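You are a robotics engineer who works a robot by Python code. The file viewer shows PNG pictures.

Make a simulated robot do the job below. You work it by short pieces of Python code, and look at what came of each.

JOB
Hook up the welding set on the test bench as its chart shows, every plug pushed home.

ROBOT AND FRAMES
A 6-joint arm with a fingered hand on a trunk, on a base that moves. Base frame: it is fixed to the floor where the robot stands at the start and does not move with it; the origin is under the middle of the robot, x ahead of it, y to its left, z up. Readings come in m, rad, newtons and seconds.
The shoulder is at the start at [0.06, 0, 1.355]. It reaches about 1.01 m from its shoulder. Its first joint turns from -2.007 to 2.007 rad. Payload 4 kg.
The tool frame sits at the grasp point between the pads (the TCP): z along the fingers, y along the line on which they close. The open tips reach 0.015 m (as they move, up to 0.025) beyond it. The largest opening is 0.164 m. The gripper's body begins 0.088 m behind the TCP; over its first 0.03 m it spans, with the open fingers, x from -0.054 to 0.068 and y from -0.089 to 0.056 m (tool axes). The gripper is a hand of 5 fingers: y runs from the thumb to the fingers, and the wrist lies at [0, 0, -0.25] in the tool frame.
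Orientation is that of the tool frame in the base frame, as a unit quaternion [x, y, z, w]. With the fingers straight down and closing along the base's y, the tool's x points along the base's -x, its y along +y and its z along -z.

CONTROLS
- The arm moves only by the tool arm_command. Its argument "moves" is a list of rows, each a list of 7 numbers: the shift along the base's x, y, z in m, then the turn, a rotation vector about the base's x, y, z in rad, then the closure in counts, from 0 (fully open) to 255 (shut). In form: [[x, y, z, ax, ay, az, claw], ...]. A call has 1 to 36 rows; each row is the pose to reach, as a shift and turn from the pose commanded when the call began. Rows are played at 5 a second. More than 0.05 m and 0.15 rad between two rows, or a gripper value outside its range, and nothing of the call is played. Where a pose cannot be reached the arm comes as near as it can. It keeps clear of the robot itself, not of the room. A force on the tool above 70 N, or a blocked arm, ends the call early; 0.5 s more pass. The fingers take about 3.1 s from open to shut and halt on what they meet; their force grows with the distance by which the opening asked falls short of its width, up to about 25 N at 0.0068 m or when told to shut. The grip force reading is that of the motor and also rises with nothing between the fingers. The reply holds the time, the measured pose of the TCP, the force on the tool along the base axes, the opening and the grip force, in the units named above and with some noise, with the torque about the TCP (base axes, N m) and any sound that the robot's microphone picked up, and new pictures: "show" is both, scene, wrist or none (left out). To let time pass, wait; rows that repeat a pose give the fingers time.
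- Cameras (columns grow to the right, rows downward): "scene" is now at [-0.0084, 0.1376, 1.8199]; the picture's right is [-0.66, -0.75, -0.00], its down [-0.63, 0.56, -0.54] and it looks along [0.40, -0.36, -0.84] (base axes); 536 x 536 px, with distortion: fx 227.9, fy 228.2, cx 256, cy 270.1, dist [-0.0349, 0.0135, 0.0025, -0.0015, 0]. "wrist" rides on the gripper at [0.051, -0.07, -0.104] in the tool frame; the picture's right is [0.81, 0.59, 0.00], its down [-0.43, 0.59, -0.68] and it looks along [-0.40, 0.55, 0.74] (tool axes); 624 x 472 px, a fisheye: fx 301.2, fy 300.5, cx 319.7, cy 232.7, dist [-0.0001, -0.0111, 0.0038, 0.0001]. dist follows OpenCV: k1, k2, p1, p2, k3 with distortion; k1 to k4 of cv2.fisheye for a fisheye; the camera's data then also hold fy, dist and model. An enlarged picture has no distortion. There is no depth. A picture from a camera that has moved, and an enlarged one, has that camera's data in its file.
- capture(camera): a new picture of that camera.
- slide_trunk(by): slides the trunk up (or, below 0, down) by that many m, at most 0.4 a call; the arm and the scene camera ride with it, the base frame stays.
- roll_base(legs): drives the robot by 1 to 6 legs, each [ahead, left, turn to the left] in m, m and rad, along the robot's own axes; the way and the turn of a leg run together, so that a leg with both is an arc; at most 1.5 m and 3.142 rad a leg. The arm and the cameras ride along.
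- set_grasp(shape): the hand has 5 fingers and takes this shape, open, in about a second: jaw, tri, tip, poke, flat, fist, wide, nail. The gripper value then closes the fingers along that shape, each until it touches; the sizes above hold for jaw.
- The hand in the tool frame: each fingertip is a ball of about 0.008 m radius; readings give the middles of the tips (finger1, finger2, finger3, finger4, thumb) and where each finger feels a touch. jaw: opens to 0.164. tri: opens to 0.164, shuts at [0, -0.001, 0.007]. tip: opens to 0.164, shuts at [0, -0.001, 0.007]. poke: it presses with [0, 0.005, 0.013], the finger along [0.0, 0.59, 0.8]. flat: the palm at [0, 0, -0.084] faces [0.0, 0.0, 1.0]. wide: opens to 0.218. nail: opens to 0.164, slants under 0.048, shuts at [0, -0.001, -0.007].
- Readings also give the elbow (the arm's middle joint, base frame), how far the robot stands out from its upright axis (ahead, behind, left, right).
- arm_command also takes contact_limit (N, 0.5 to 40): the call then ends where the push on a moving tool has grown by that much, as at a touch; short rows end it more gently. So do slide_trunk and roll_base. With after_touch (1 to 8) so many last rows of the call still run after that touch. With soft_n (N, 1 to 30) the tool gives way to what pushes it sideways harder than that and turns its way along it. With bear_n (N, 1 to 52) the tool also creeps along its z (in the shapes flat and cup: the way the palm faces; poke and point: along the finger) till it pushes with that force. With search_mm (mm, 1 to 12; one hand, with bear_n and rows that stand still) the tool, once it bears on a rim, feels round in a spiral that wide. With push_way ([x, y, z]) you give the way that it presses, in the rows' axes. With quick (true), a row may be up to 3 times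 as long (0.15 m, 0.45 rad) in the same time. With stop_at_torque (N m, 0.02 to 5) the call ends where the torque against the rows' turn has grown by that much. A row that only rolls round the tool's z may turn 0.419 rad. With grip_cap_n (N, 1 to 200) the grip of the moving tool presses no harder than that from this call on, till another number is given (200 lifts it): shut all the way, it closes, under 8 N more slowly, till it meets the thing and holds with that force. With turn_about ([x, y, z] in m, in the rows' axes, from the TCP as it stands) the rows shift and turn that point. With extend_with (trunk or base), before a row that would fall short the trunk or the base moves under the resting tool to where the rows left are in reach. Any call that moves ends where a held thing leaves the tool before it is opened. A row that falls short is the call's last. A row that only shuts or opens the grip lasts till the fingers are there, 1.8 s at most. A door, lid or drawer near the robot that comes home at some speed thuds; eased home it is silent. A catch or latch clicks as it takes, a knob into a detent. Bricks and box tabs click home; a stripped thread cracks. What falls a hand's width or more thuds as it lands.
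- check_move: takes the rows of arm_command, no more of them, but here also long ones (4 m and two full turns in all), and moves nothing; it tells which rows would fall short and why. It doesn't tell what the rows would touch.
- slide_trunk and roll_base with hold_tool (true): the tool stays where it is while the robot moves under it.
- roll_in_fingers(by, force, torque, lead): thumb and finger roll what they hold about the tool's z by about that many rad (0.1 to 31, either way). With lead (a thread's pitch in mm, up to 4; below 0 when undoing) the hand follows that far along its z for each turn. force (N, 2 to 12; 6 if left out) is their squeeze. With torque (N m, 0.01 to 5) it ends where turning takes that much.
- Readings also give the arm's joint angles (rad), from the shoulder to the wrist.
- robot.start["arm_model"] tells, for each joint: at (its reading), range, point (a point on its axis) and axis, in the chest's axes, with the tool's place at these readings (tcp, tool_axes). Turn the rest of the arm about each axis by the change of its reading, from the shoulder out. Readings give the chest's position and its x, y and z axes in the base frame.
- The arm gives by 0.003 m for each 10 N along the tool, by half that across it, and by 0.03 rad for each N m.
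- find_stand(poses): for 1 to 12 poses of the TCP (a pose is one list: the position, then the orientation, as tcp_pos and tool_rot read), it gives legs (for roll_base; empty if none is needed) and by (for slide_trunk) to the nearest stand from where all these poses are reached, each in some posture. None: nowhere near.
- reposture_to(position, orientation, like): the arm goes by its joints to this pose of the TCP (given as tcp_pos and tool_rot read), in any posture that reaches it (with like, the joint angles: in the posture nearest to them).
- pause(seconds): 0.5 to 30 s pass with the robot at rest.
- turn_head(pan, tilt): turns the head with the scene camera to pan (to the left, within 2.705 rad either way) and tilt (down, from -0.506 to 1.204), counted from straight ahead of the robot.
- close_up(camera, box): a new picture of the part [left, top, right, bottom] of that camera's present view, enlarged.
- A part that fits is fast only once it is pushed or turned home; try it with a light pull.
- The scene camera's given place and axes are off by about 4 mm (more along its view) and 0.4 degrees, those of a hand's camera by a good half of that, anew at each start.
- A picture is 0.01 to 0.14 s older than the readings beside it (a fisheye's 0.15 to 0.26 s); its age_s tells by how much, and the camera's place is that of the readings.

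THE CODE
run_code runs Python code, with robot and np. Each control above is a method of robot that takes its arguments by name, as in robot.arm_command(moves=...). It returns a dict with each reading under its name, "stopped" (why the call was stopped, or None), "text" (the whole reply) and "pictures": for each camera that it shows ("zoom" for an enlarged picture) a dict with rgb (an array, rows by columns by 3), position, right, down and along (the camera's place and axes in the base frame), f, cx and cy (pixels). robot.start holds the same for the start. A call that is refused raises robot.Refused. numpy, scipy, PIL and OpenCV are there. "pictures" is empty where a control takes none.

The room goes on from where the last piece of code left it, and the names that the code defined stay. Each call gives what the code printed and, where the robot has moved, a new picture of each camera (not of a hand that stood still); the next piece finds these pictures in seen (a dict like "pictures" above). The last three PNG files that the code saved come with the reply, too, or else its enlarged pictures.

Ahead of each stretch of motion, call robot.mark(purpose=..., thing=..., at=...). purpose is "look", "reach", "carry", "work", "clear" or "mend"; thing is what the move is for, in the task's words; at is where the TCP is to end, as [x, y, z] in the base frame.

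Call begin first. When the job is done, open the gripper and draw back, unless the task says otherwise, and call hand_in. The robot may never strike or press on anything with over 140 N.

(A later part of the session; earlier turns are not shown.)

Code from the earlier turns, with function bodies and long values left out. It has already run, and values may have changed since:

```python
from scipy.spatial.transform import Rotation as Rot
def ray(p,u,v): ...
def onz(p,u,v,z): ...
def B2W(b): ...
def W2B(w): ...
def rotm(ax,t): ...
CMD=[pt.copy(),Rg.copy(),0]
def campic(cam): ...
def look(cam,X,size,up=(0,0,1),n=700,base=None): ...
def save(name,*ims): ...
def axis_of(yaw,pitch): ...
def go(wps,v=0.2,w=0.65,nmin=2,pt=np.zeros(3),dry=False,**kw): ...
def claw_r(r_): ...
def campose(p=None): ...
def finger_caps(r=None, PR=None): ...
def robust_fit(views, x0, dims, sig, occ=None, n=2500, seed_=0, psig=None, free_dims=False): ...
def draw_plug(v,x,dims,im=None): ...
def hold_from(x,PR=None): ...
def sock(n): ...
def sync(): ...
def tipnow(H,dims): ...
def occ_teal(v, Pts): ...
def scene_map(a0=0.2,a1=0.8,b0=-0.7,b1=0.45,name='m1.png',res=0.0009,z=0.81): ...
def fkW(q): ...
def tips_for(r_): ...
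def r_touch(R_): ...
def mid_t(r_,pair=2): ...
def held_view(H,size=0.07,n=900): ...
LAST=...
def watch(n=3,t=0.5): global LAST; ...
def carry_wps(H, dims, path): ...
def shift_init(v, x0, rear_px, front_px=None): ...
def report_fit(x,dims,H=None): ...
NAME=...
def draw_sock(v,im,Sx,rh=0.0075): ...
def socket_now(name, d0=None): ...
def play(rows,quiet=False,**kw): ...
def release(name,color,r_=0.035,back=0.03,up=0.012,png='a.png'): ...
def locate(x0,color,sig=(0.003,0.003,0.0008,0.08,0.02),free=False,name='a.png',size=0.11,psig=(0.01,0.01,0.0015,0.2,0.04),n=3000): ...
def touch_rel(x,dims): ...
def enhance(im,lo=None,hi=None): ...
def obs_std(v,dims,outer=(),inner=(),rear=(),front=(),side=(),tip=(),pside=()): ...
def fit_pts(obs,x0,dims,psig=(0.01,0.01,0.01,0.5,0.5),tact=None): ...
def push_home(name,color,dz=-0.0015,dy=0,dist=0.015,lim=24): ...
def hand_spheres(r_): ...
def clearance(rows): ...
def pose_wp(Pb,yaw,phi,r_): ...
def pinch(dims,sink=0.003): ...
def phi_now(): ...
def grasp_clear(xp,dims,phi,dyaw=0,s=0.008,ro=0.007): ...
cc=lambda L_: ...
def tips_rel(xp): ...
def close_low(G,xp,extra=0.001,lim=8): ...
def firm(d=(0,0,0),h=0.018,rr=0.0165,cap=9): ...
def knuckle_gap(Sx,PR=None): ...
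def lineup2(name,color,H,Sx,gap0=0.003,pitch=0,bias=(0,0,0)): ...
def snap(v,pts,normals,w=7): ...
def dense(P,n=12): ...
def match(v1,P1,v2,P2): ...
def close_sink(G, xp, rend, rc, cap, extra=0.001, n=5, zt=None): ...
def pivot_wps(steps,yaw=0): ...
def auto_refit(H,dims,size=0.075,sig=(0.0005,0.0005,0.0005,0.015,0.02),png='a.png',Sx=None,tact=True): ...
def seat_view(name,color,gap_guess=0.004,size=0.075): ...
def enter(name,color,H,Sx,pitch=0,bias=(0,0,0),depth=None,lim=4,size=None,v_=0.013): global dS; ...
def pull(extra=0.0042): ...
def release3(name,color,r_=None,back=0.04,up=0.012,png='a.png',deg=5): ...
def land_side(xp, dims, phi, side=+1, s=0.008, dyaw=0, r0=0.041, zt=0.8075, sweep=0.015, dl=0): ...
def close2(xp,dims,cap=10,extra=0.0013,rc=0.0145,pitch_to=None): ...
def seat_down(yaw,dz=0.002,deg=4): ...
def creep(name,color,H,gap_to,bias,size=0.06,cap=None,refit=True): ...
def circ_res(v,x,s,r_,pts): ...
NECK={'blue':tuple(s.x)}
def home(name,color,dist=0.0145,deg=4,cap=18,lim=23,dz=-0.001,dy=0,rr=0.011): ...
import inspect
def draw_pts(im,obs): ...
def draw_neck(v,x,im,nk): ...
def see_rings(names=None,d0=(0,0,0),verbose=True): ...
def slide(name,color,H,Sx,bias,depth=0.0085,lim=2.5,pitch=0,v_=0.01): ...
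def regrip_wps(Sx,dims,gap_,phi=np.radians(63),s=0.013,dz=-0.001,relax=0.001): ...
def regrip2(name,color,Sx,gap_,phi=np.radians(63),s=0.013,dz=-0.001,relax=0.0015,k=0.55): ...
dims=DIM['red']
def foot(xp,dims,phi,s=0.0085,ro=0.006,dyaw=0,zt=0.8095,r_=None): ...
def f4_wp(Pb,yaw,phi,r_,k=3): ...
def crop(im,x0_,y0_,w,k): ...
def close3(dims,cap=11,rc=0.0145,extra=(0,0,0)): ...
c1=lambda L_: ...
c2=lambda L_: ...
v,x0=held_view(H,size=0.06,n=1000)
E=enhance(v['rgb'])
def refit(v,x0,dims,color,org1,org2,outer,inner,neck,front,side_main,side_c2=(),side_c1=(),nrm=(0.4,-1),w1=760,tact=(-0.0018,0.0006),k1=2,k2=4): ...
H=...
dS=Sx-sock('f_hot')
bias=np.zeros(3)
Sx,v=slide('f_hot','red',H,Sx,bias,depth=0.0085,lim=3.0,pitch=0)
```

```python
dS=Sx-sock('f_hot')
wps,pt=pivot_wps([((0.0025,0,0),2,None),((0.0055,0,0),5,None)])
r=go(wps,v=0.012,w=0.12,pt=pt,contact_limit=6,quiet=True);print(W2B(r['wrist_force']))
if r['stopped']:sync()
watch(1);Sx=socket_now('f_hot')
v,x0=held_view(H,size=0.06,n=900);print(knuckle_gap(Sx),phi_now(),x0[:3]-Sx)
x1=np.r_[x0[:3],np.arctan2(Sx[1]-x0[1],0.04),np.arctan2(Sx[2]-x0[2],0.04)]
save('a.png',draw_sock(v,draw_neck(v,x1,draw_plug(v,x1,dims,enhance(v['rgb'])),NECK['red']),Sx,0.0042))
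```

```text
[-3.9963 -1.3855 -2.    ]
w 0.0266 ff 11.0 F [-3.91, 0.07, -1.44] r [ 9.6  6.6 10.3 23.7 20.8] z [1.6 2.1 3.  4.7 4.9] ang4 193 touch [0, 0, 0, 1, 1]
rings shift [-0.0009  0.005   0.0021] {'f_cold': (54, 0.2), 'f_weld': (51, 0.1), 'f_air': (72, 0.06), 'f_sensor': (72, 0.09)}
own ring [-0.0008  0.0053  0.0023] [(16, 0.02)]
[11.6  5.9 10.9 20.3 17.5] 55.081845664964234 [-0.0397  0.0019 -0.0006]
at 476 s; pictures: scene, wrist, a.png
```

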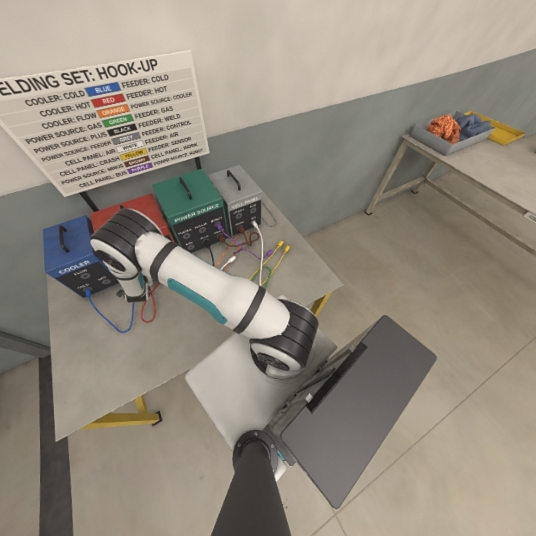

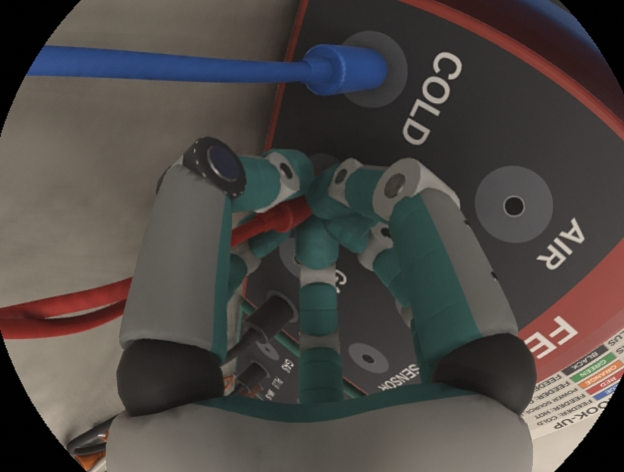

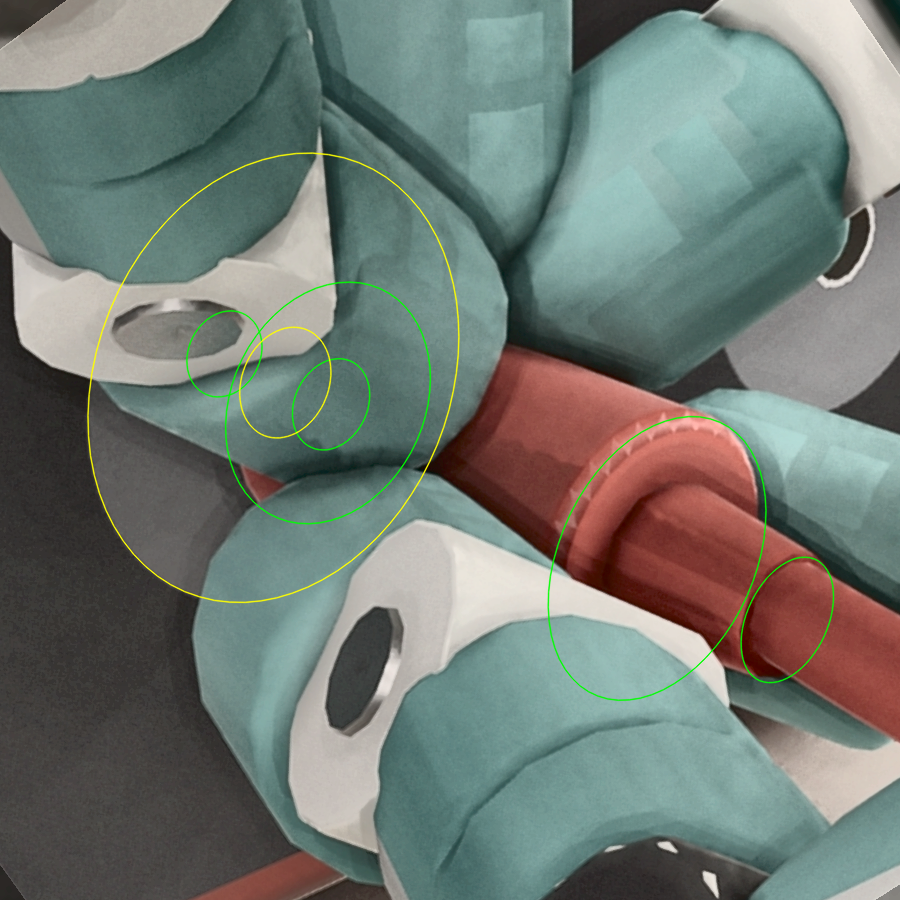

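```python
dS=Sx-sock('f_hot')
regrip2('f_hot','red',Sx,0.0058,relax=0.003,dz=-0.001)
```

```text
w 0.0211 ff 25.2 F [0.57, -0.74, 2.82] r [ 8.7 11.3 14.3 18.  14.5] z [0.9 6.2 3.8 5.9 4.9] ang4 196 touch [1, 1, 1, 1, 1]
tips (s,l,u) [[11.0, 5.7, 5.6], [19.6, -2.4, 11.0], [14.5, -16.1, 6.4], [7.7, -13.7, -11.4], [7.9, 5.7, -9.1]]
touch (s,l,u) [[13.0, 1.6, 2.6], [23.6, -4.6, 6.5], [14.5, -12.4, 3.5], [6.4, -10.5, -8.6], [7.6, 2.4, -6.5]]
at 481 s; pictures: scene, wrist, a.png
```

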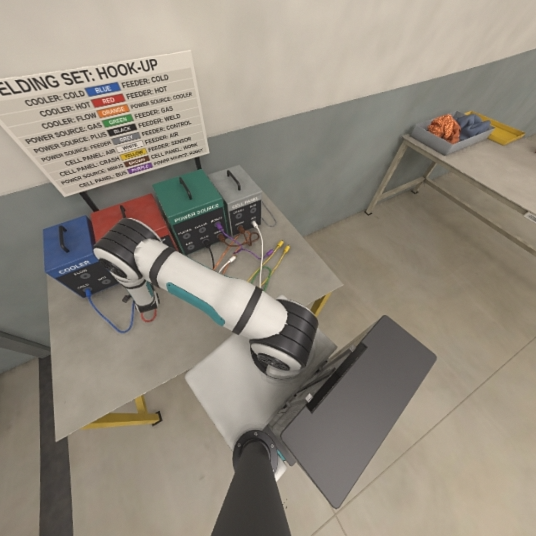

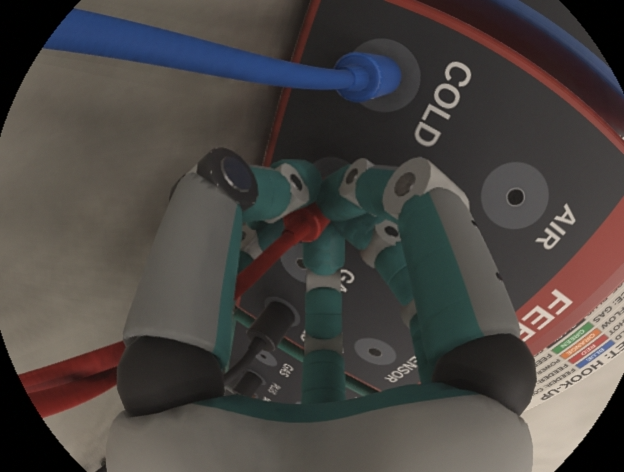

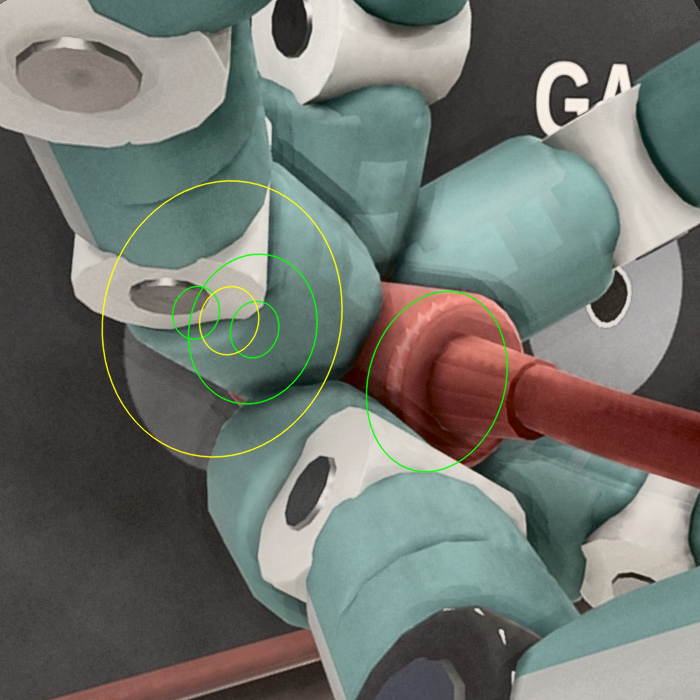

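```python
sync();ok=push_home('f_hot','red',dz=-0.0005,dy=0.0005,dist=0.016,lim=25);watch(1)
if ok:
    if W2B(LAST['mean force'])[0]<2.5:pull(0.0036)
    if W2B(LAST['wrist_force'])[0]>1.5:
        x,fr,im=release('f_hot','red',r_=0.033)
```

```text
>> heard: snap
push F [-15.9816  -1.3444   6.2   ] advanced [0.0081 0.0023 0.0004] snap
w 0.0213 ff 25.3 F [-16.16, 1.87, 6.97] r [ 8.7 11.7 15.2 19.6 14.5] z [1.1 5.6 3.8 6.  4.9] ang4 193 touch [1, 1, 1, 1, 1]
pull F [3.3124 1.236  1.7   ]
w 0.0497 ff 0.1 F [0.51, -0.02, 0.04] r [32.2 32.5 33.3 33.  32.8] z [5.9 7.1 6.8 6.8 6.5] ang4 198 touch []
rings shift [-0.0012  0.0045  0.0013] {'f_cold': (54, 0.03), 'f_hot': (42, 0.04), 'f_gas': (52, 0.06), 'f_sensor': (72, 0.1)}
n 38 med err mm 0.01
f_hot red front of body minus socket [ 0.0004 -0.0002 -0.0004] angles [-0.7993  1.6758]
at 487 s; pictures: scene, wrist, a.png
```

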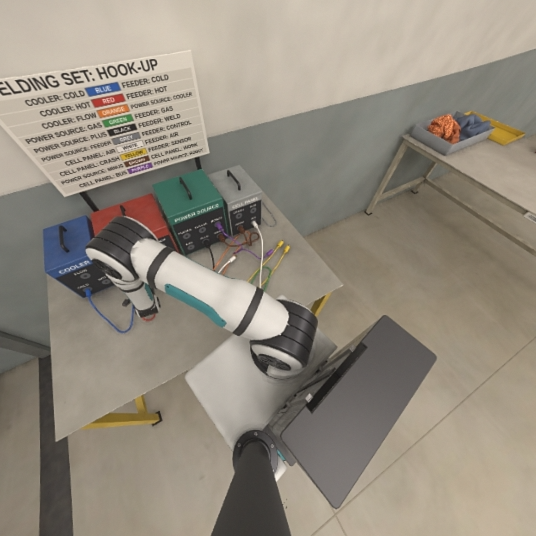

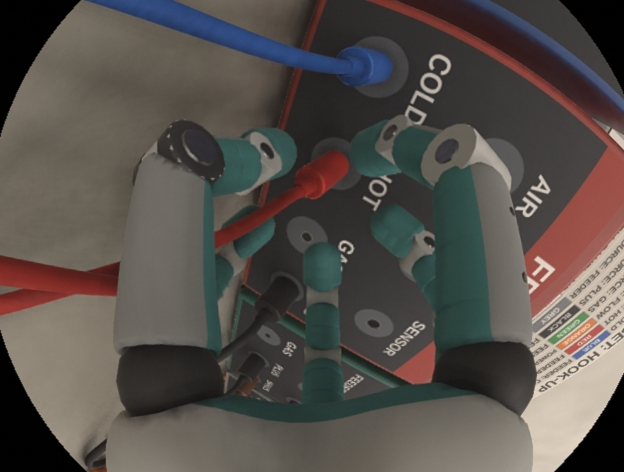

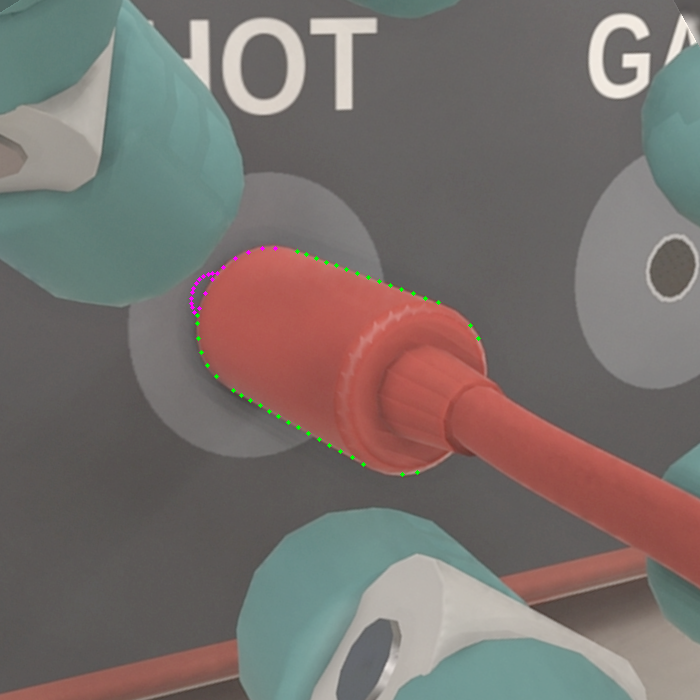

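```python
sync();print(W2B(CMD[0]+CMD[1]@mid_t(0.033)))
wps=[pose_wp([0.632,0.068,0.868],-8,57,0.034),pose_wp([0.607,0.045,0.875],-38,49,0.035)]
rows=go(wps,v=0.12,dry=True);print(clearance(rows).min(0))
robot.mark(purpose='reach',thing='second red plug',at=pose_wp([0.64,0.01,0.81],-40,47,0.033)[0].tolist())
go(wps,v=0.12,w=0.6,quiet=True,grip_cap_n=200);watch(1)
L=scene_map(0.38,0.8,-0.2,0.3,res=0.0005)
v=look('wrist',B2W([0.65,0.0,0.81]),0.16,n=900);save('a.png',enhance(v['rgb']))
```

```text
[0.6547 0.073  0.8447]
rows 7 maxerr 5.1403488556151945e-06 margins [1.4064 1.2943 0.7334 1.0166 0.5176 2.5899] min|q6| 0.810075929971823 end [-0.5376  0.9968  1.6473  1.8457 -0.8856 -0.0218]
[0.0364 0.0258]
w 0.0532 ff 0.0 F [-0.14, -0.08, -0.15] r [34.  34.7 34.3 34.9 35.4] z [5.6 7.6 6.7 7.8 6.3] ang4 199 touch []
at 489 s; pictures: scene, wrist, m1.png, a.png
```

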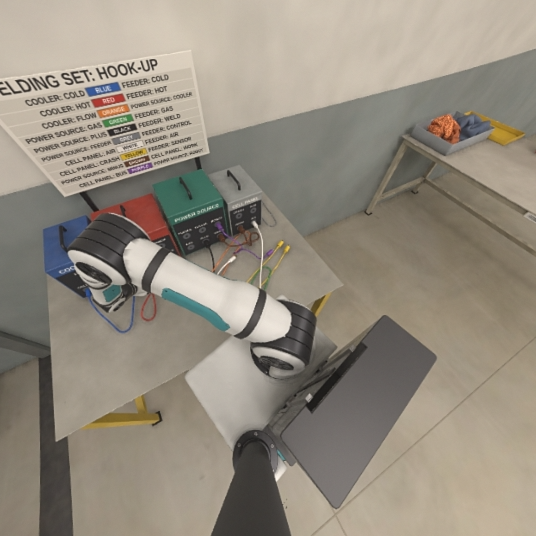

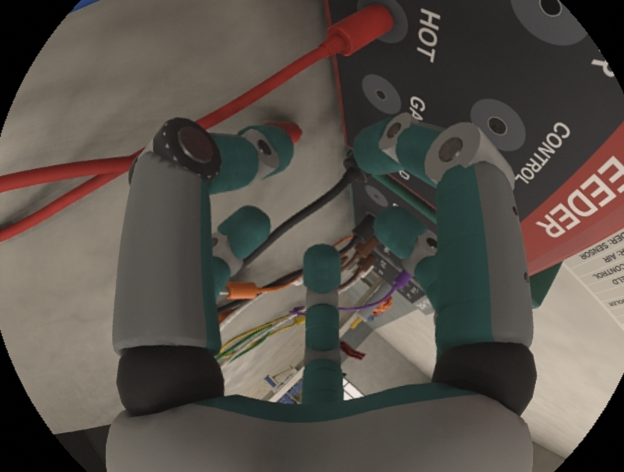

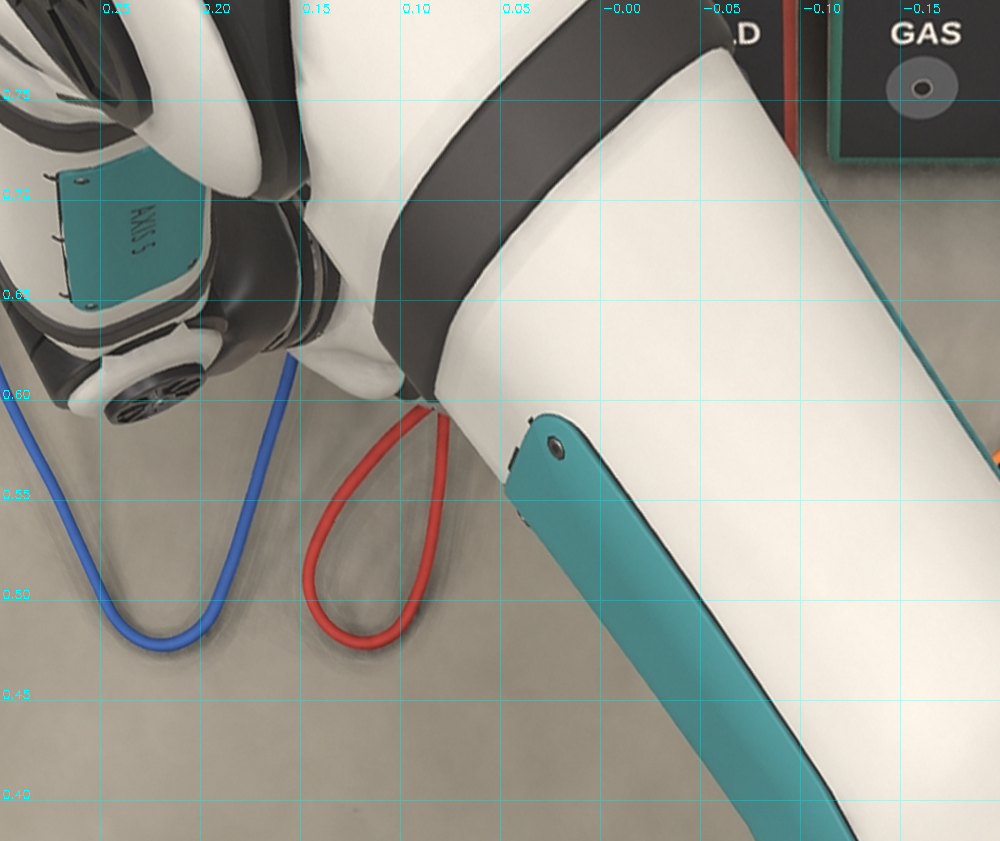

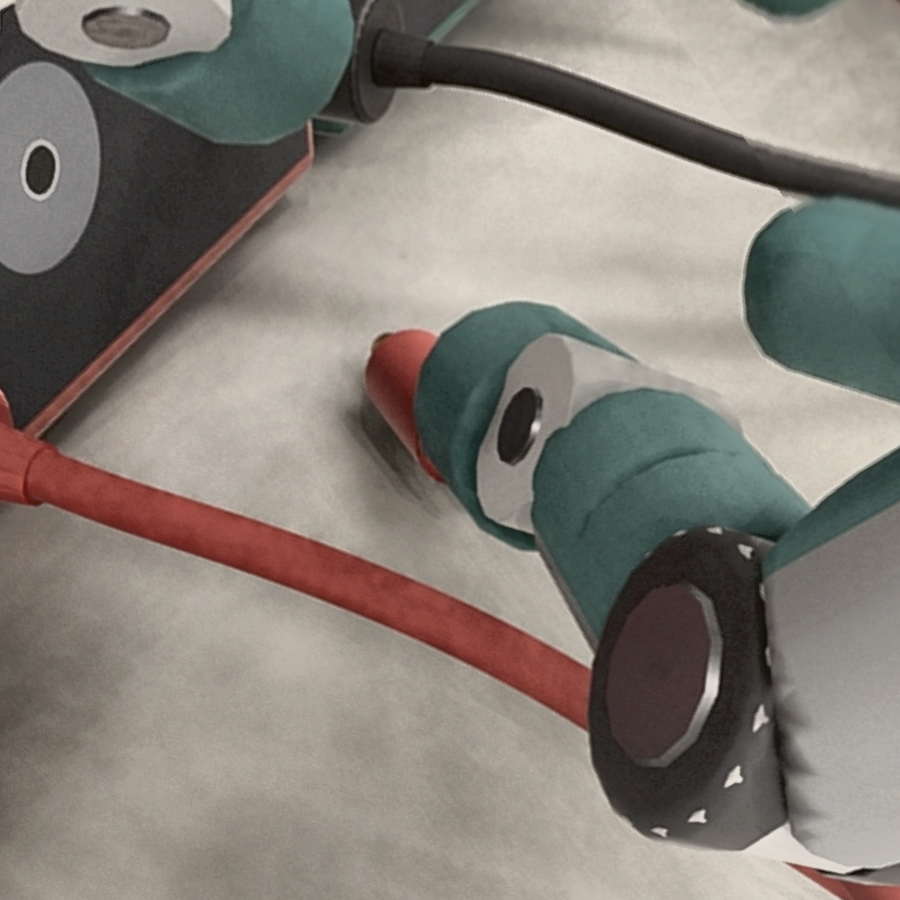

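```python
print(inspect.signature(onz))
o,d=ray(v,405,372);Fp=W2B(o+d*(0.8095-o[2])/d[2]);print(Fp)
best=[]
vz=look('wrist',B2W(Fp+[-0.008,0.008,0.003]),0.07,n=800);vz['tool']=campose();vz['caps']=finger_caps()
save('a.png',enhance(vz['rgb']))
p=campic('wrist')
# cord points in the raw picture, as rays
for (uu,vv_) in [(0,183),(60,172),(130,163),(0,235),(60,205),(115,175),(215,115),(320,52)]:
    o,d=ray(p,uu,vv_);print((uu,vv_),[W2B(o+d*(z_-o[2])/d[2]).round(3).tolist() for z_ in(0.81,0.83,0.85)])
```

```text
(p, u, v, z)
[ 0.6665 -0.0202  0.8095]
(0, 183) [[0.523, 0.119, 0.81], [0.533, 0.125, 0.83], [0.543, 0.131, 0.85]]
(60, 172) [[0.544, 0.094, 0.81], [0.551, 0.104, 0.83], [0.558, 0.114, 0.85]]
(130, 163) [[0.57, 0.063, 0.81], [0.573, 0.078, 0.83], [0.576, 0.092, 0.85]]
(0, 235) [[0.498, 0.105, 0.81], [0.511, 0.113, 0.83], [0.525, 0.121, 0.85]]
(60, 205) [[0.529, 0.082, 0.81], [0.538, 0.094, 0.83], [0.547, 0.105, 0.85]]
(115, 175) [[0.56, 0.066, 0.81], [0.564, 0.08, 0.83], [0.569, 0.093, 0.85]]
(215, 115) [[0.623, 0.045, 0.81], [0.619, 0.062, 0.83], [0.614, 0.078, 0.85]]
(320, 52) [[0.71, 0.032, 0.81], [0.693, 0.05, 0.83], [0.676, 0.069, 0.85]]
at 489 s; pictures: a.png
```

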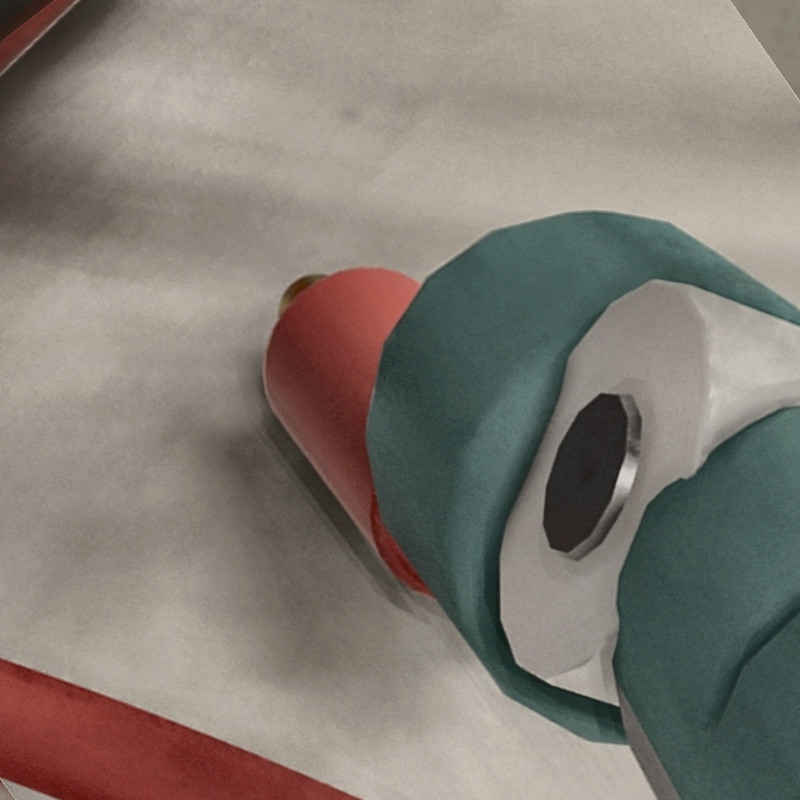

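```python
fr_=snap(vz,[(265,375),(270,340),(290,305),(325,277),(365,267),(405,275)],[(-1,0),(-0.95,-0.3),(-0.8,-0.6),(-0.45,-0.9),(0,-1),(0.4,-0.9)],w=5)
sd_=snap(vz,[(285,425),(315,462),(345,498),(368,527)],(-0.8,0.62),w=6)
ob=[(vz,('c',0.0328,0.009),fr_),(vz,('s',0.009),sd_),(vz,('c',0.0012,0.009),[(372,505),(374,535),(390,565),(420,590)]),(vz,('c',0.0475,0.003),[(281,300),(292,283),(312,274)])]
hd=np.radians(-48);x0=np.r_[Fp-0.034*np.array([np.cos(hd),np.sin(hd),0])+[0,0,0.004],hd,-0.12]
xA=fit_pts(ob,x0,dims,psig=(0.005,0.005,0.002,0.3,0.1));print(xA[:3],np.degrees(xA[3:]),'front',xA[:3]+0.034*W2B(axis_of(*xA[3:])))
save('a.png',draw_pts(draw_plug(vz,xA,dims,enhance(vz['rgb'])),ob))
print(foot(xA,dims,np.radians(47)).round(3));print(grasp_clear(xA,dims,np.radians(47)))
```

```text
rms 0.52 sd [0.0007 0.0015 0.0014 0.0039 0.0082]
[0.6459 0.0023 0.8151] [-49.5321 -12.1573] front [ 0.6674 -0.023   0.808 ]
[[ 0.587  0.011  0.82   0.012]
 [ 0.587  0.011  0.82   0.012]
 [ 0.619 -0.008  0.81   0.012]
 [ 0.619 -0.008  0.81   0.012]
 [ 0.634 -0.014  0.809  0.012]
 [ 0.646  0.062  0.82   0.012]
 [ 0.646  0.062  0.82   0.012]
 [ 0.66   0.027  0.81   0.012]
 [ 0.66   0.027  0.81   0.012]
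 [ 0.664  0.011  0.809  0.012]]
(array([-0.0027,  0.0018]), array([-0.4167,  1.2043,  1.4035,  1.9612, -0.907 , -0.067 ]))
at 489 s; pictures: a.png
```

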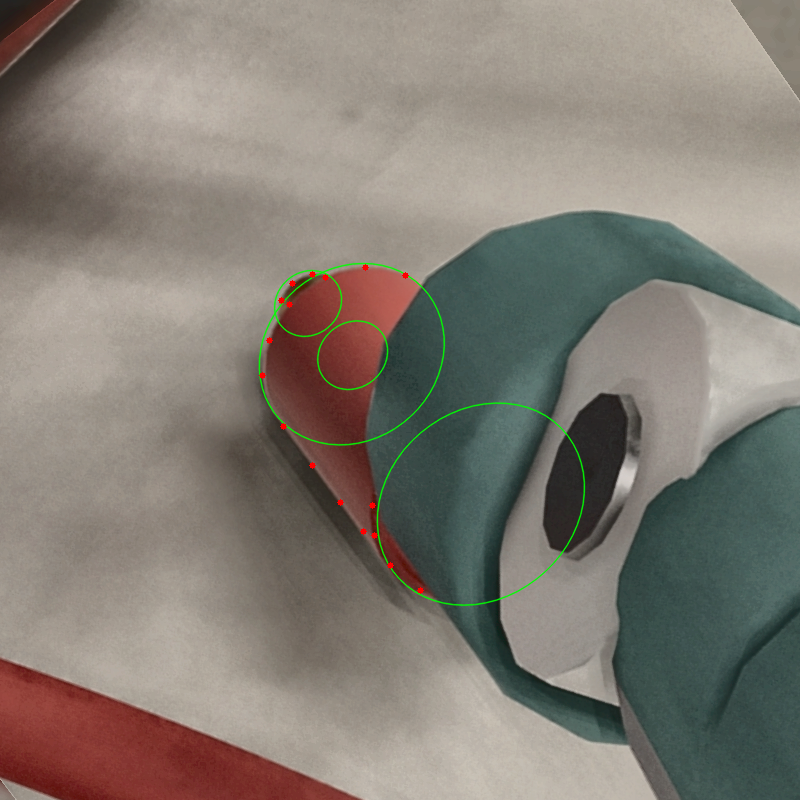

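```python
def hand_pts(p,R,r_):
    P_=[];K=[]
    for k,(a,b,rad) in enumerate(finger_caps(tips_for(r_))):
        for t in np.linspace(0,1,7):P_.append(np.r_[a+(b-a)*t,rad-0.0015]);K.append('f%d.%d'%(k//3+1,k%3))
    for s_ in hand_spheres(r_)[30:]:P_.append(s_);K.append('body')
    K[-3]='cam';P_=np.array(P_);return W2B(p+P_[:,:3]@R.T),P_[:,3],K
def cord_gap(p,R,r_,poly,rc=0.0035):
    X,rad,K=hand_pts(p,R,r_);poly=np.array(poly);C=np.concatenate([np.linspace(poly[i],poly[i+1],15) for i in range(len(poly)-1)])
    D=np.linalg.norm(X[:,None]-C[None],axis=2)-rad[:,None]-rc;i=np.unravel_index(np.argmin(D),D.shape);return round(1000*D[i],1),K[i[0]]
cordB=[(0.716,0.072,0.856),(0.672,0.072,0.854),(0.617,0.068,0.838),(0.566,0.078,0.826),(0.52,0.09,0.812)]
cordA=[tuple(xA[:3]-0.011*W2B(axis_of(*xA[3:]))),(0.61,0.042,0.828),(0.573,0.08,0.832),(0.53,0.122,0.82)]
cordBl=[(0.716,0.137,0.856),(0.672,0.137,0.854),(0.62,0.147,0.838),(0.56,0.165,0.815)]
cordK=[(0.716,-0.057,0.856),(0.67,-0.057,0.854),(0.61,-0.07,0.835),(0.55,-0.09,0.812)]
for hd in(-49,-40,-33,-25):
  for ph in(40,45):
    M=xA[:3]+0.009*W2B(axis_of(*xA[3:]));M[2]=0.8105;p,R,_=pose_wp(M,hd,ph,0.033)
    X,rad,K=hand_pts(p,R,0.033);i=np.argmin(0.716-X[:,0]-rad)
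    print(hd,ph,'B',cord_gap(p,R,0.033,cordB),'A',cord_gap(p,R,0.033,cordA),'blue',cord_gap(p,R,0.033,cordBl),'black',cord_gap(p,R,0.033,cordK,0.013),'panel',round(1000*(0.716-X[i,0]-rad[i]),1),K[i])
```

```text
-49 40 B (np.float64(-5.2), 'f5.0') A (np.float64(13.0), 'f5.2') blue (np.float64(25.8), 'cam') black (np.float64(-9.8), 'f3.1') panel 1.0 f1.0
-49 45 B (np.float64(-8.5), 'f5.0') A (np.float64(13.2), 'f5.2') blue (np.float64(17.6), 'cam') black (np.float64(-6.9), 'f3.1') panel 4.7 f1.0
-40 40 B (np.float64(-3.3), 'f5.0') A (np.float64(10.2), 'f5.2') blue (np.float64(29.6), 'cam') black (np.float64(-13.6), 'f3.1') panel 7.1 f1.0
-40 45 B (np.float64(-5.1), 'f5.0') A (np.float64(10.4), 'f5.2') blue (np.float64(23.5), 'cam') black (np.float64(-11.0), 'f3.1') panel 10.2 f1.1
-33 40 B (np.float64(-0.6), 'f5.0') A (np.float64(7.9), 'f5.2') blue (np.float64(35.0), 'cam') black (np.float64(-15.3), 'f3.1') panel 10.3 f1.1
-33 45 B (np.float64(-2.9), 'f5.0') A (np.float64(6.8), 'f5.0') blue (np.float64(29.4), 'cam') black (np.float64(-13.4), 'f3.1') panel 12.9 f1.1
-25 40 B (np.float64(2.9), 'f5.0') A (np.float64(0.8), 'f5.0') blue (np.float64(42.1), 'cam') black (np.float64(-17.9), 'f3.1') panel 10.4 f2.1
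-25 45 B (np.float64(2.0), 'f5.0') A (np.float64(-1.5), 'f5.0') blue (np.float64(37.1), 'cam') black (np.float64(-15.0), 'f3.1') panel 14.9 f2.1
at 489 s; pictures: none, as the robot has not moved
```

```python
sync();wps=[pose_wp([0.632,0.012,0.868],-33,47,0.034),pose_wp([0.645,0.001,0.843],-32,46,0.034)]
rows=go(wps,v=0.09,dry=True);print(clearance(rows).min(0))
go(wps,v=0.09,w=0.5,pt=mid_t(0.034),quiet=True,grip_cap_n=4);watch(1)
xA2,v=locate(xA,'red',sig=(0.002,0.002,0.0015,0.05,0.05),psig=(0.005,0.005,0.002,0.1,0.1),size=0.09);print('front',xA2[:3]+0.034*W2B(axis_of(*xA2[3:])))
```

```text
rows 6 maxerr 7.519638153696347e-07 margins [1.43   1.2907 0.8662 1.0332 0.5471 2.9809] min|q6| 0.7278434184797715 end [-0.4031  1.0336  1.6654  1.6415 -0.7278 -0.0028]
[0.0315 0.0159]
w 0.0521 ff 0.1 F [-0.21, 0.2, 0.1] r [33.9 34.  34.3 34.9 33.7] z [5.5 6.9 6.7 7.8 6.4] ang4 199 touch []
code30:5: RuntimeWarning: Mean of empty slice.
  return np.minimum(np.linalg.norm(smp(uv+dl*n_)-smp(uv-dl*n_),axis=1),14).mean()
numpy/_core/_methods.py:144: RuntimeWarning: invalid value encountered in divide
  ret = ret.dtype.type(ret / rcount)
numpy/_core/fromnumeric.py:3860: RuntimeWarning: Mean of empty slice.
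  return _methods._mean(a, axis=axis, dtype=dtype,
numpy/_core/_methods.py:144: RuntimeWarning: invalid value encountered in scalar divide
  ret = ret.dtype.type(ret / rcount)
n 0 med err mm nan
red [0.6459 0.0023 0.8151] [-49.5321 -12.1573] [0.009  0.034  0.0034 0.014 ]
front [ 0.6674 -0.023   0.808 ]
at 491 s; pictures: scene, wrist, a.png
```

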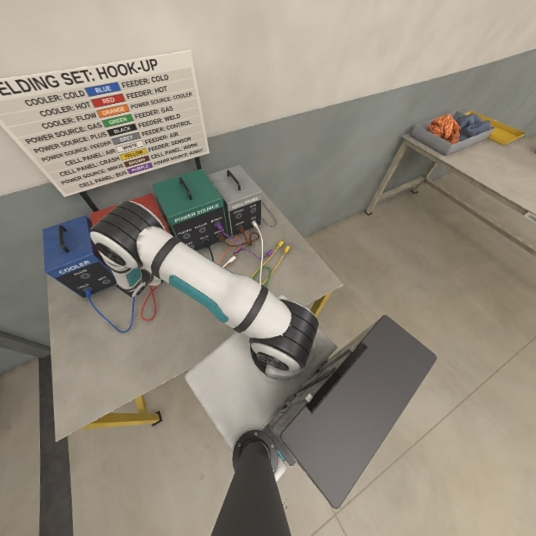

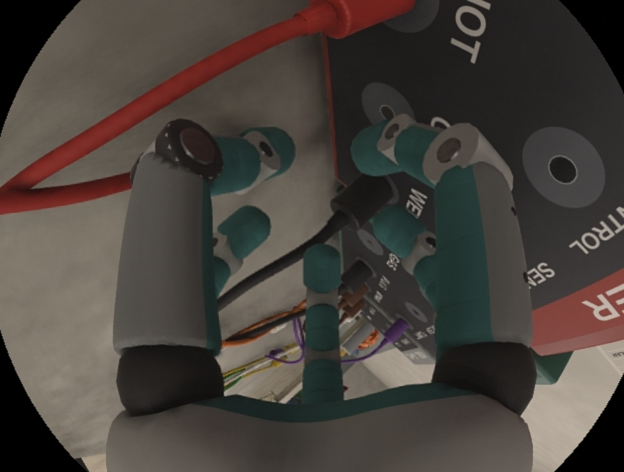

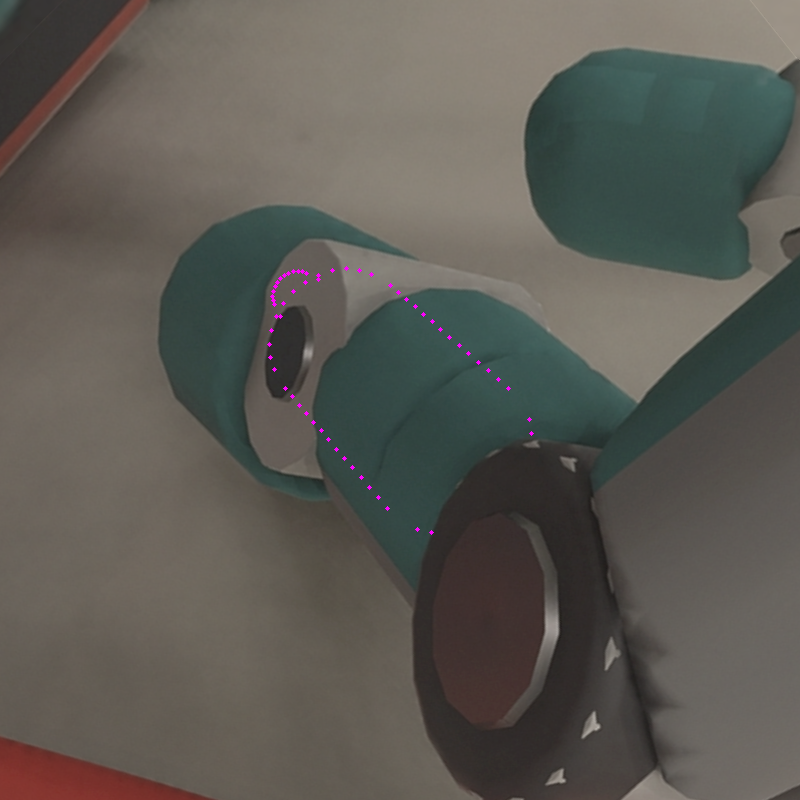

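```python
sync();f=W2B(axis_of(xA[3],0));M=xA[:3]+0.0065*f+[-0.0008,0,0];M[2]=0.8115
r=go([pose_wp(M+[0,0,0.018],-32,46,0.035),pose_wp(M+[0,0,0.004],-34,45,0.035),pose_wp(M,-38,45,0.035)],v=0.025,w=0.3,pt=mid_t(0.035),contact_limit=4,quiet=True)
if r['stopped']:sync()
watch(1)
xA2,v=locate(xA,'red',sig=(0.002,0.002,0.0015,0.05,0.05),psig=(0.005,0.005,0.002,0.1,0.1),size=0.08);print('front',xA2[:3]+0.034*W2B(axis_of(*xA2[3:])));touch_rel(xA2,dims);tips_rel(xA2)
```

```text
w 0.0535 ff 0.1 F [1.0, 0.53, 1.39] r [34.2 33.8 34.9 34.9 35.3] z [5.9 6.9 6.1 7.8 5.6] ang4 199 touch []
n 47 med err mm 0.02
red [0.6452 0.0061 0.8148] [-50.3259  -9.2411] [0.009  0.034  0.0034 0.014 ]
front [ 0.6666 -0.0198  0.8093]
tips (s,l,u) [[24.5, 36.1, 27.6], [45.3, 8.0, 47.0], [39.1, -27.5, 30.8], [15.0, -21.0, -3.3], [4.6, 18.9, -3.3]]
touch (s,l,u) []
tips (s,l,z) [[14.2, -21.0, 809.1], [4.0, 18.9, 810.7]] r [34.2 33.8 34.9 34.9 35.3] F [0.8, 0.5, 2.3] touch z []
at 494 s; pictures: scene, wrist, a.png
```

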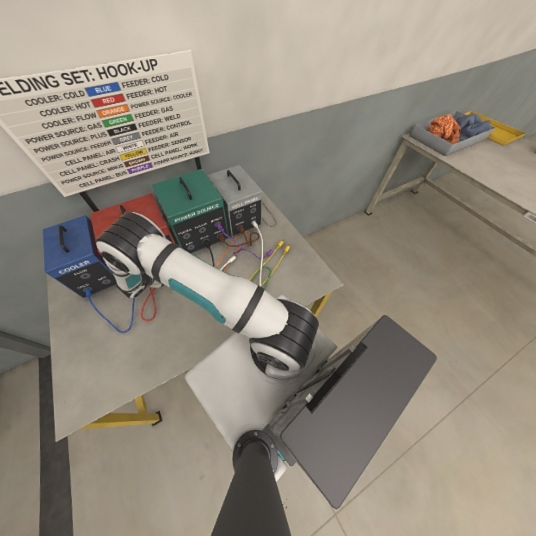

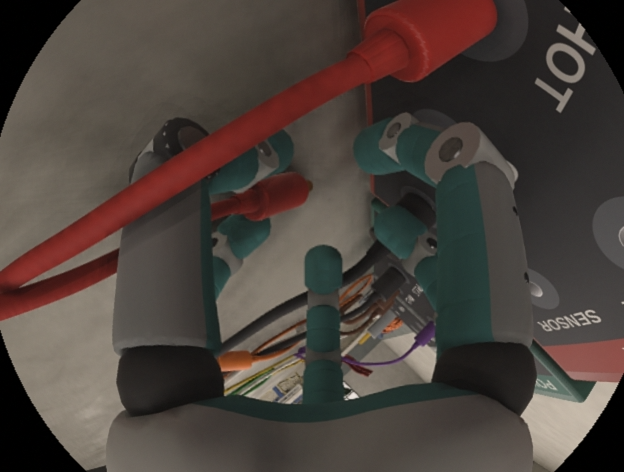

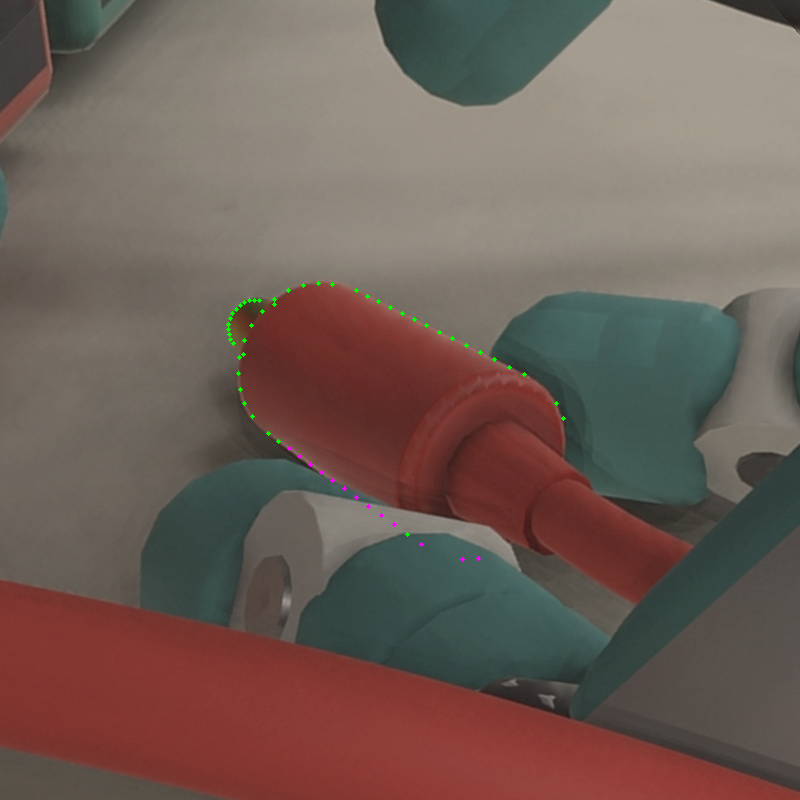

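```python
def close3(dims,cap=11,rc=0.0145,extra=(0,0,0),dyaw=0):
    sync();R=CMD[1];T=np.array(LAST['fingertips']);r0=np.hypot(T[3:,0],T[3:,1]).mean();rt=r_touch(dims[0])
    seq=[(r_,r_) for r_ in np.arange(r0-0.004,rt+0.001,-0.004)]+[(rt-0.001,rt-0.001),(rt-0.005,rt-0.003),(rt-0.009,rt-0.005),(rc,rt-0.0058),(rc,rt-0.006),(rc,rt-0.006)]
    rows=[]
    for i,(rc_,re) in enumerate(seq):
        k=min(1,(i+1)/2);a=np.radians(dyaw)*k;R2=rotm([0,0,1],a)@R
        rows.append(np.r_[R@mid_t(r0)-R2@mid_t(re)+k*B2W(extra),0,0,a,claw_r(rc_)])
    play(rows,grip_cap_n=cap,quiet=True);watch(1)
f=W2B(axis_of(xA2[3],0))
close3(dims,cap=11,extra=-0.0025*f+[0,0,0.0002],dyaw=-6)
H=hold_from(xA2);v,x0=held_view(H,size=0.07,n=900)
xm,_,im=robust_fit([v],x0,dims,(0.0015,0.0015,0.001,0.06,0.04),occ=occ_teal,psig=(0.003,0.003,0.002,0.15,0.1),n=2000);H=report_fit(xm,dims);touch_rel(xm,dims);save('a.png',draw_neck(v,xm,draw_plug(v,xm,dims,enhance(im[0])),NECK['red']))
```

```text
w 0.0277 ff 7.5 F [0.23, -0.76, 0.48] r [ 9.1 10.1  9.3 19.6 22.1] z [1.  2.9 2.4 3.8 6.1] ang4 184 touch [0, 0, 0, 1, 1]
n 9 med err mm 0.05
plug [0.6426 0.0056 0.8164] [-43.7134  -8.6605] tips s [15.4 21.9 16.6  9.1  7.8] radial [17.5 21.  17.7 16.  12.7] phi_eff 54
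tips (s,l,u) [[15.4, 8.3, 15.5], [21.9, -0.1, 21.0], [16.6, -9.8, 14.8], [9.1, -15.8, 2.3], [7.8, 12.2, -3.5]]
touch (s,l,u) [None, None, None, [9.2, -10.4, 2.6], [8.0, 7.1, 0.1]]
at 497 s; pictures: scene, wrist, a.png
```

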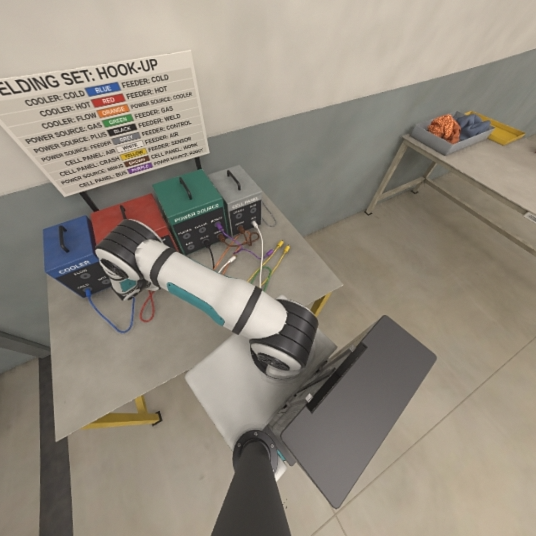

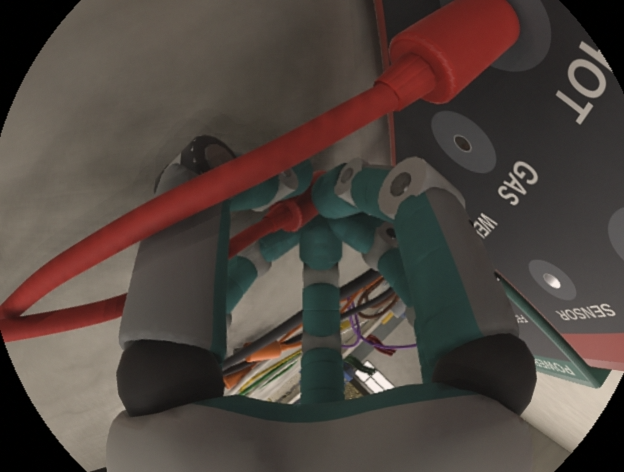

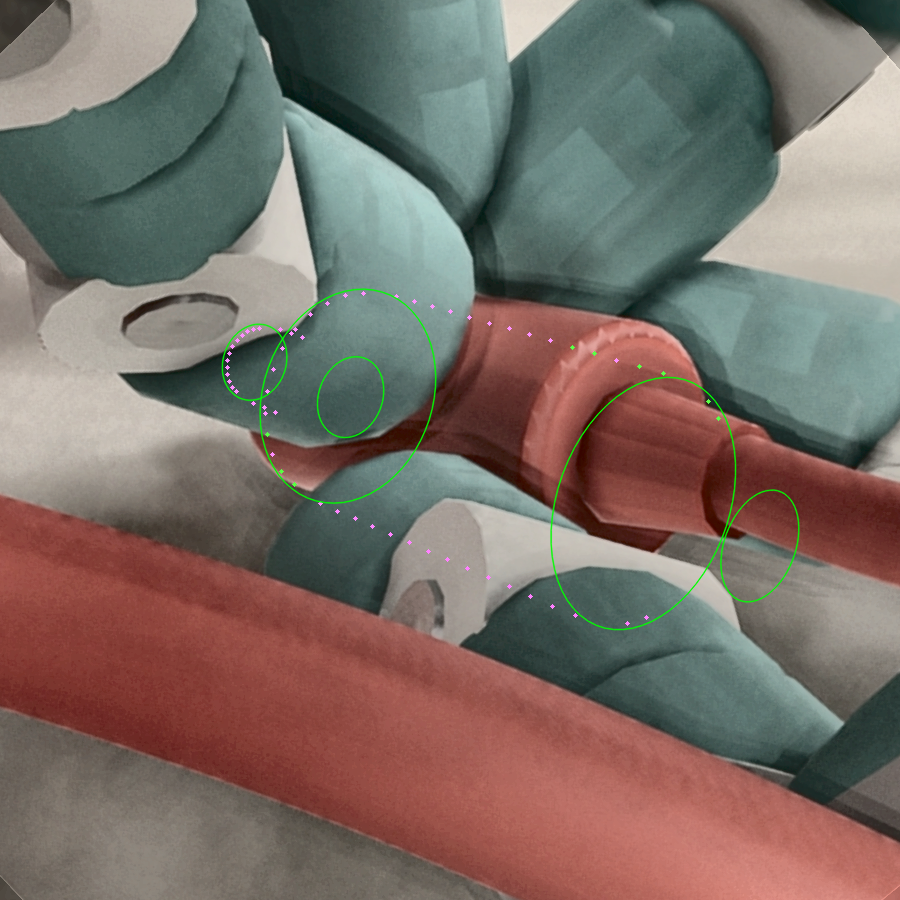

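```python
obs=obs_std(v,dims,outer=[(630,319),(590,328),(555,362),(533,405),(523,450)],inner=[(685,360),(650,339),(615,342),(580,370),(556,412),(545,460),(700,392)],side=snap(v,[(485,297),(540,304),(600,313)],(0.15,-1))+[(300,488)])+[(v,('c',)+NECK['red'],[(755,425),(725,438),(705,478),(703,510),(720,535)]),(v,('c',0.0328,0.009),[(252,435),(270,465)]*2)]
x=fit_pts(obs,shift_init(v,x0,(620,450),(335,385)),dims,tact=(-0.0018,0.0006));H=report_fit(x,dims);touch_rel(x,dims)
save('a.png',draw_pts(draw_neck(v,x,draw_plug(v,x,dims,enhance(v['rgb'])),NECK['red']),obs))
```

```text
rms 0.54 sd [0.0001 0.0007 0.0003 0.007  0.0053]
plug [0.6441 0.0057 0.8204] [-42.5701 -12.3737] tips s [14.4 20.3 15.3  8.5  8.1] radial [14.1 18.3 16.1 17.1 13.1] phi_eff 57
tips (s,l,u) [[14.4, 6.9, 12.3], [20.3, -1.6, 18.2], [15.3, -11.1, 11.6], [8.5, -17.0, -1.3], [8.1, 11.0, -7.1]]
touch (s,l,u) [None, None, None, [8.7, -11.6, -1.0], [8.0, 5.9, -3.6]]
at 497 s; pictures: a.png
```

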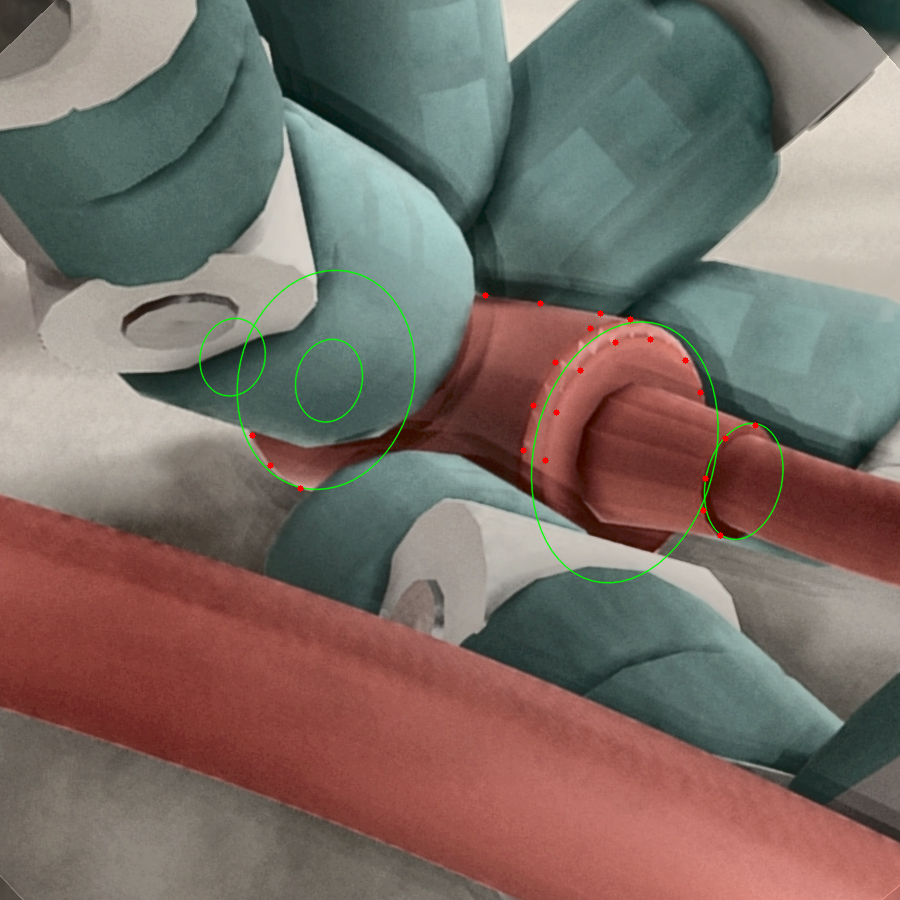

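```python
sync();dSc=np.array([-0.0005,0.0052,0.002]);P0=sock('cool_hot')+dSc+[-0.048-0.013,0,0]
wps=carry_wps(H,dims,[([0.639,-0.002,0.836],-31,-12),([0.631,0.002,0.868],-22,-10),([0.627,0.06,0.892],-8,-8),([0.631,0.15,0.892],2,-6),([0.640,0.222,0.873],1,-2),(P0,0,0)])
rows=go(wps,v=0.11,w=0.5,pt=H[0],dry=True);print(clearance(rows)[1:].min(0),len(rows))
for r_ in rows[::2]:
    p=CMD[0]+r_[:3];R=Rot.from_rotvec(r_[3:6]).as_matrix()@CMD[1];print(cord_gap(p,R,0.02,cordB)[0],cord_gap(p,R,0.02,cordBl)[0],cord_gap(p,R,0.02,cordK)[0],end=' | ')
robot.mark(purpose='carry',thing='red plug to '+NAME['cool_hot'],at=wps[-1][0].tolist())
go(wps,v=0.11,w=0.5,pt=H[0],quiet=True);watch(1)
Sx=socket_now('cool_hot',dSc);print('e',tipnow(H,dims)-Sx,knuckle_gap(Sx),phi_now())
v,x0=held_view(H,size=0.06,n=1000);E=enhance(v['rgb'])
save('a.png',draw_sock(v,draw_neck(v,x0,draw_plug(v,x0,dims,E),NECK['red']),Sx,0.0042));save('b.png',crop(E,580,380,380,2),crop(E,180,440,190,4))
```

```text
rows 17 maxerr 6.139282796190109e-06 margins [1.2991 1.232  0.7188 1.0144 0.6121 2.8419] min|q6| 0.6323302545404138 end [-0.6556  1.2383  1.3253  1.3472 -0.736  -0.051 ]
[0.0078 0.0204] 17
-8.9 18.5 14.9 | 3.7 43.5 10.2 | 24.6 83.9 38.3 | 26.1 64.9 82.4 | 27.9 37.4 118.6 | 48.2 26.6 153.1 | 74.9 26.7 189.9 | 103.9 33.0 219.6 | 105.4 37.8 227.4 | w 0.0277 ff 7.8 F [-0.01, 0.21, 0.13] r [ 9.1 10.1  9.9 19.6 22.1] z [1.  2.9 2.4 3.8 6.1] ang4 184 touch [0, 0, 0, 1, 1]
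rings shift [-0.0005  0.0032  0.0017] {'cool_cold': (54, 0.36), 'cool_hot': (35, 0.37), 'cool_flow': (72, 0.03), 'f_air': (72, 0.04)}
own ring [-0.0005  0.0035  0.0022] [(34, 0.01)]
e [-0.0146  0.0001 -0.0017] [36.7 30.1 35.3 42.6 43. ] 57.356132468232765
at 501 s; pictures: scene, wrist, a.png, b.png
```

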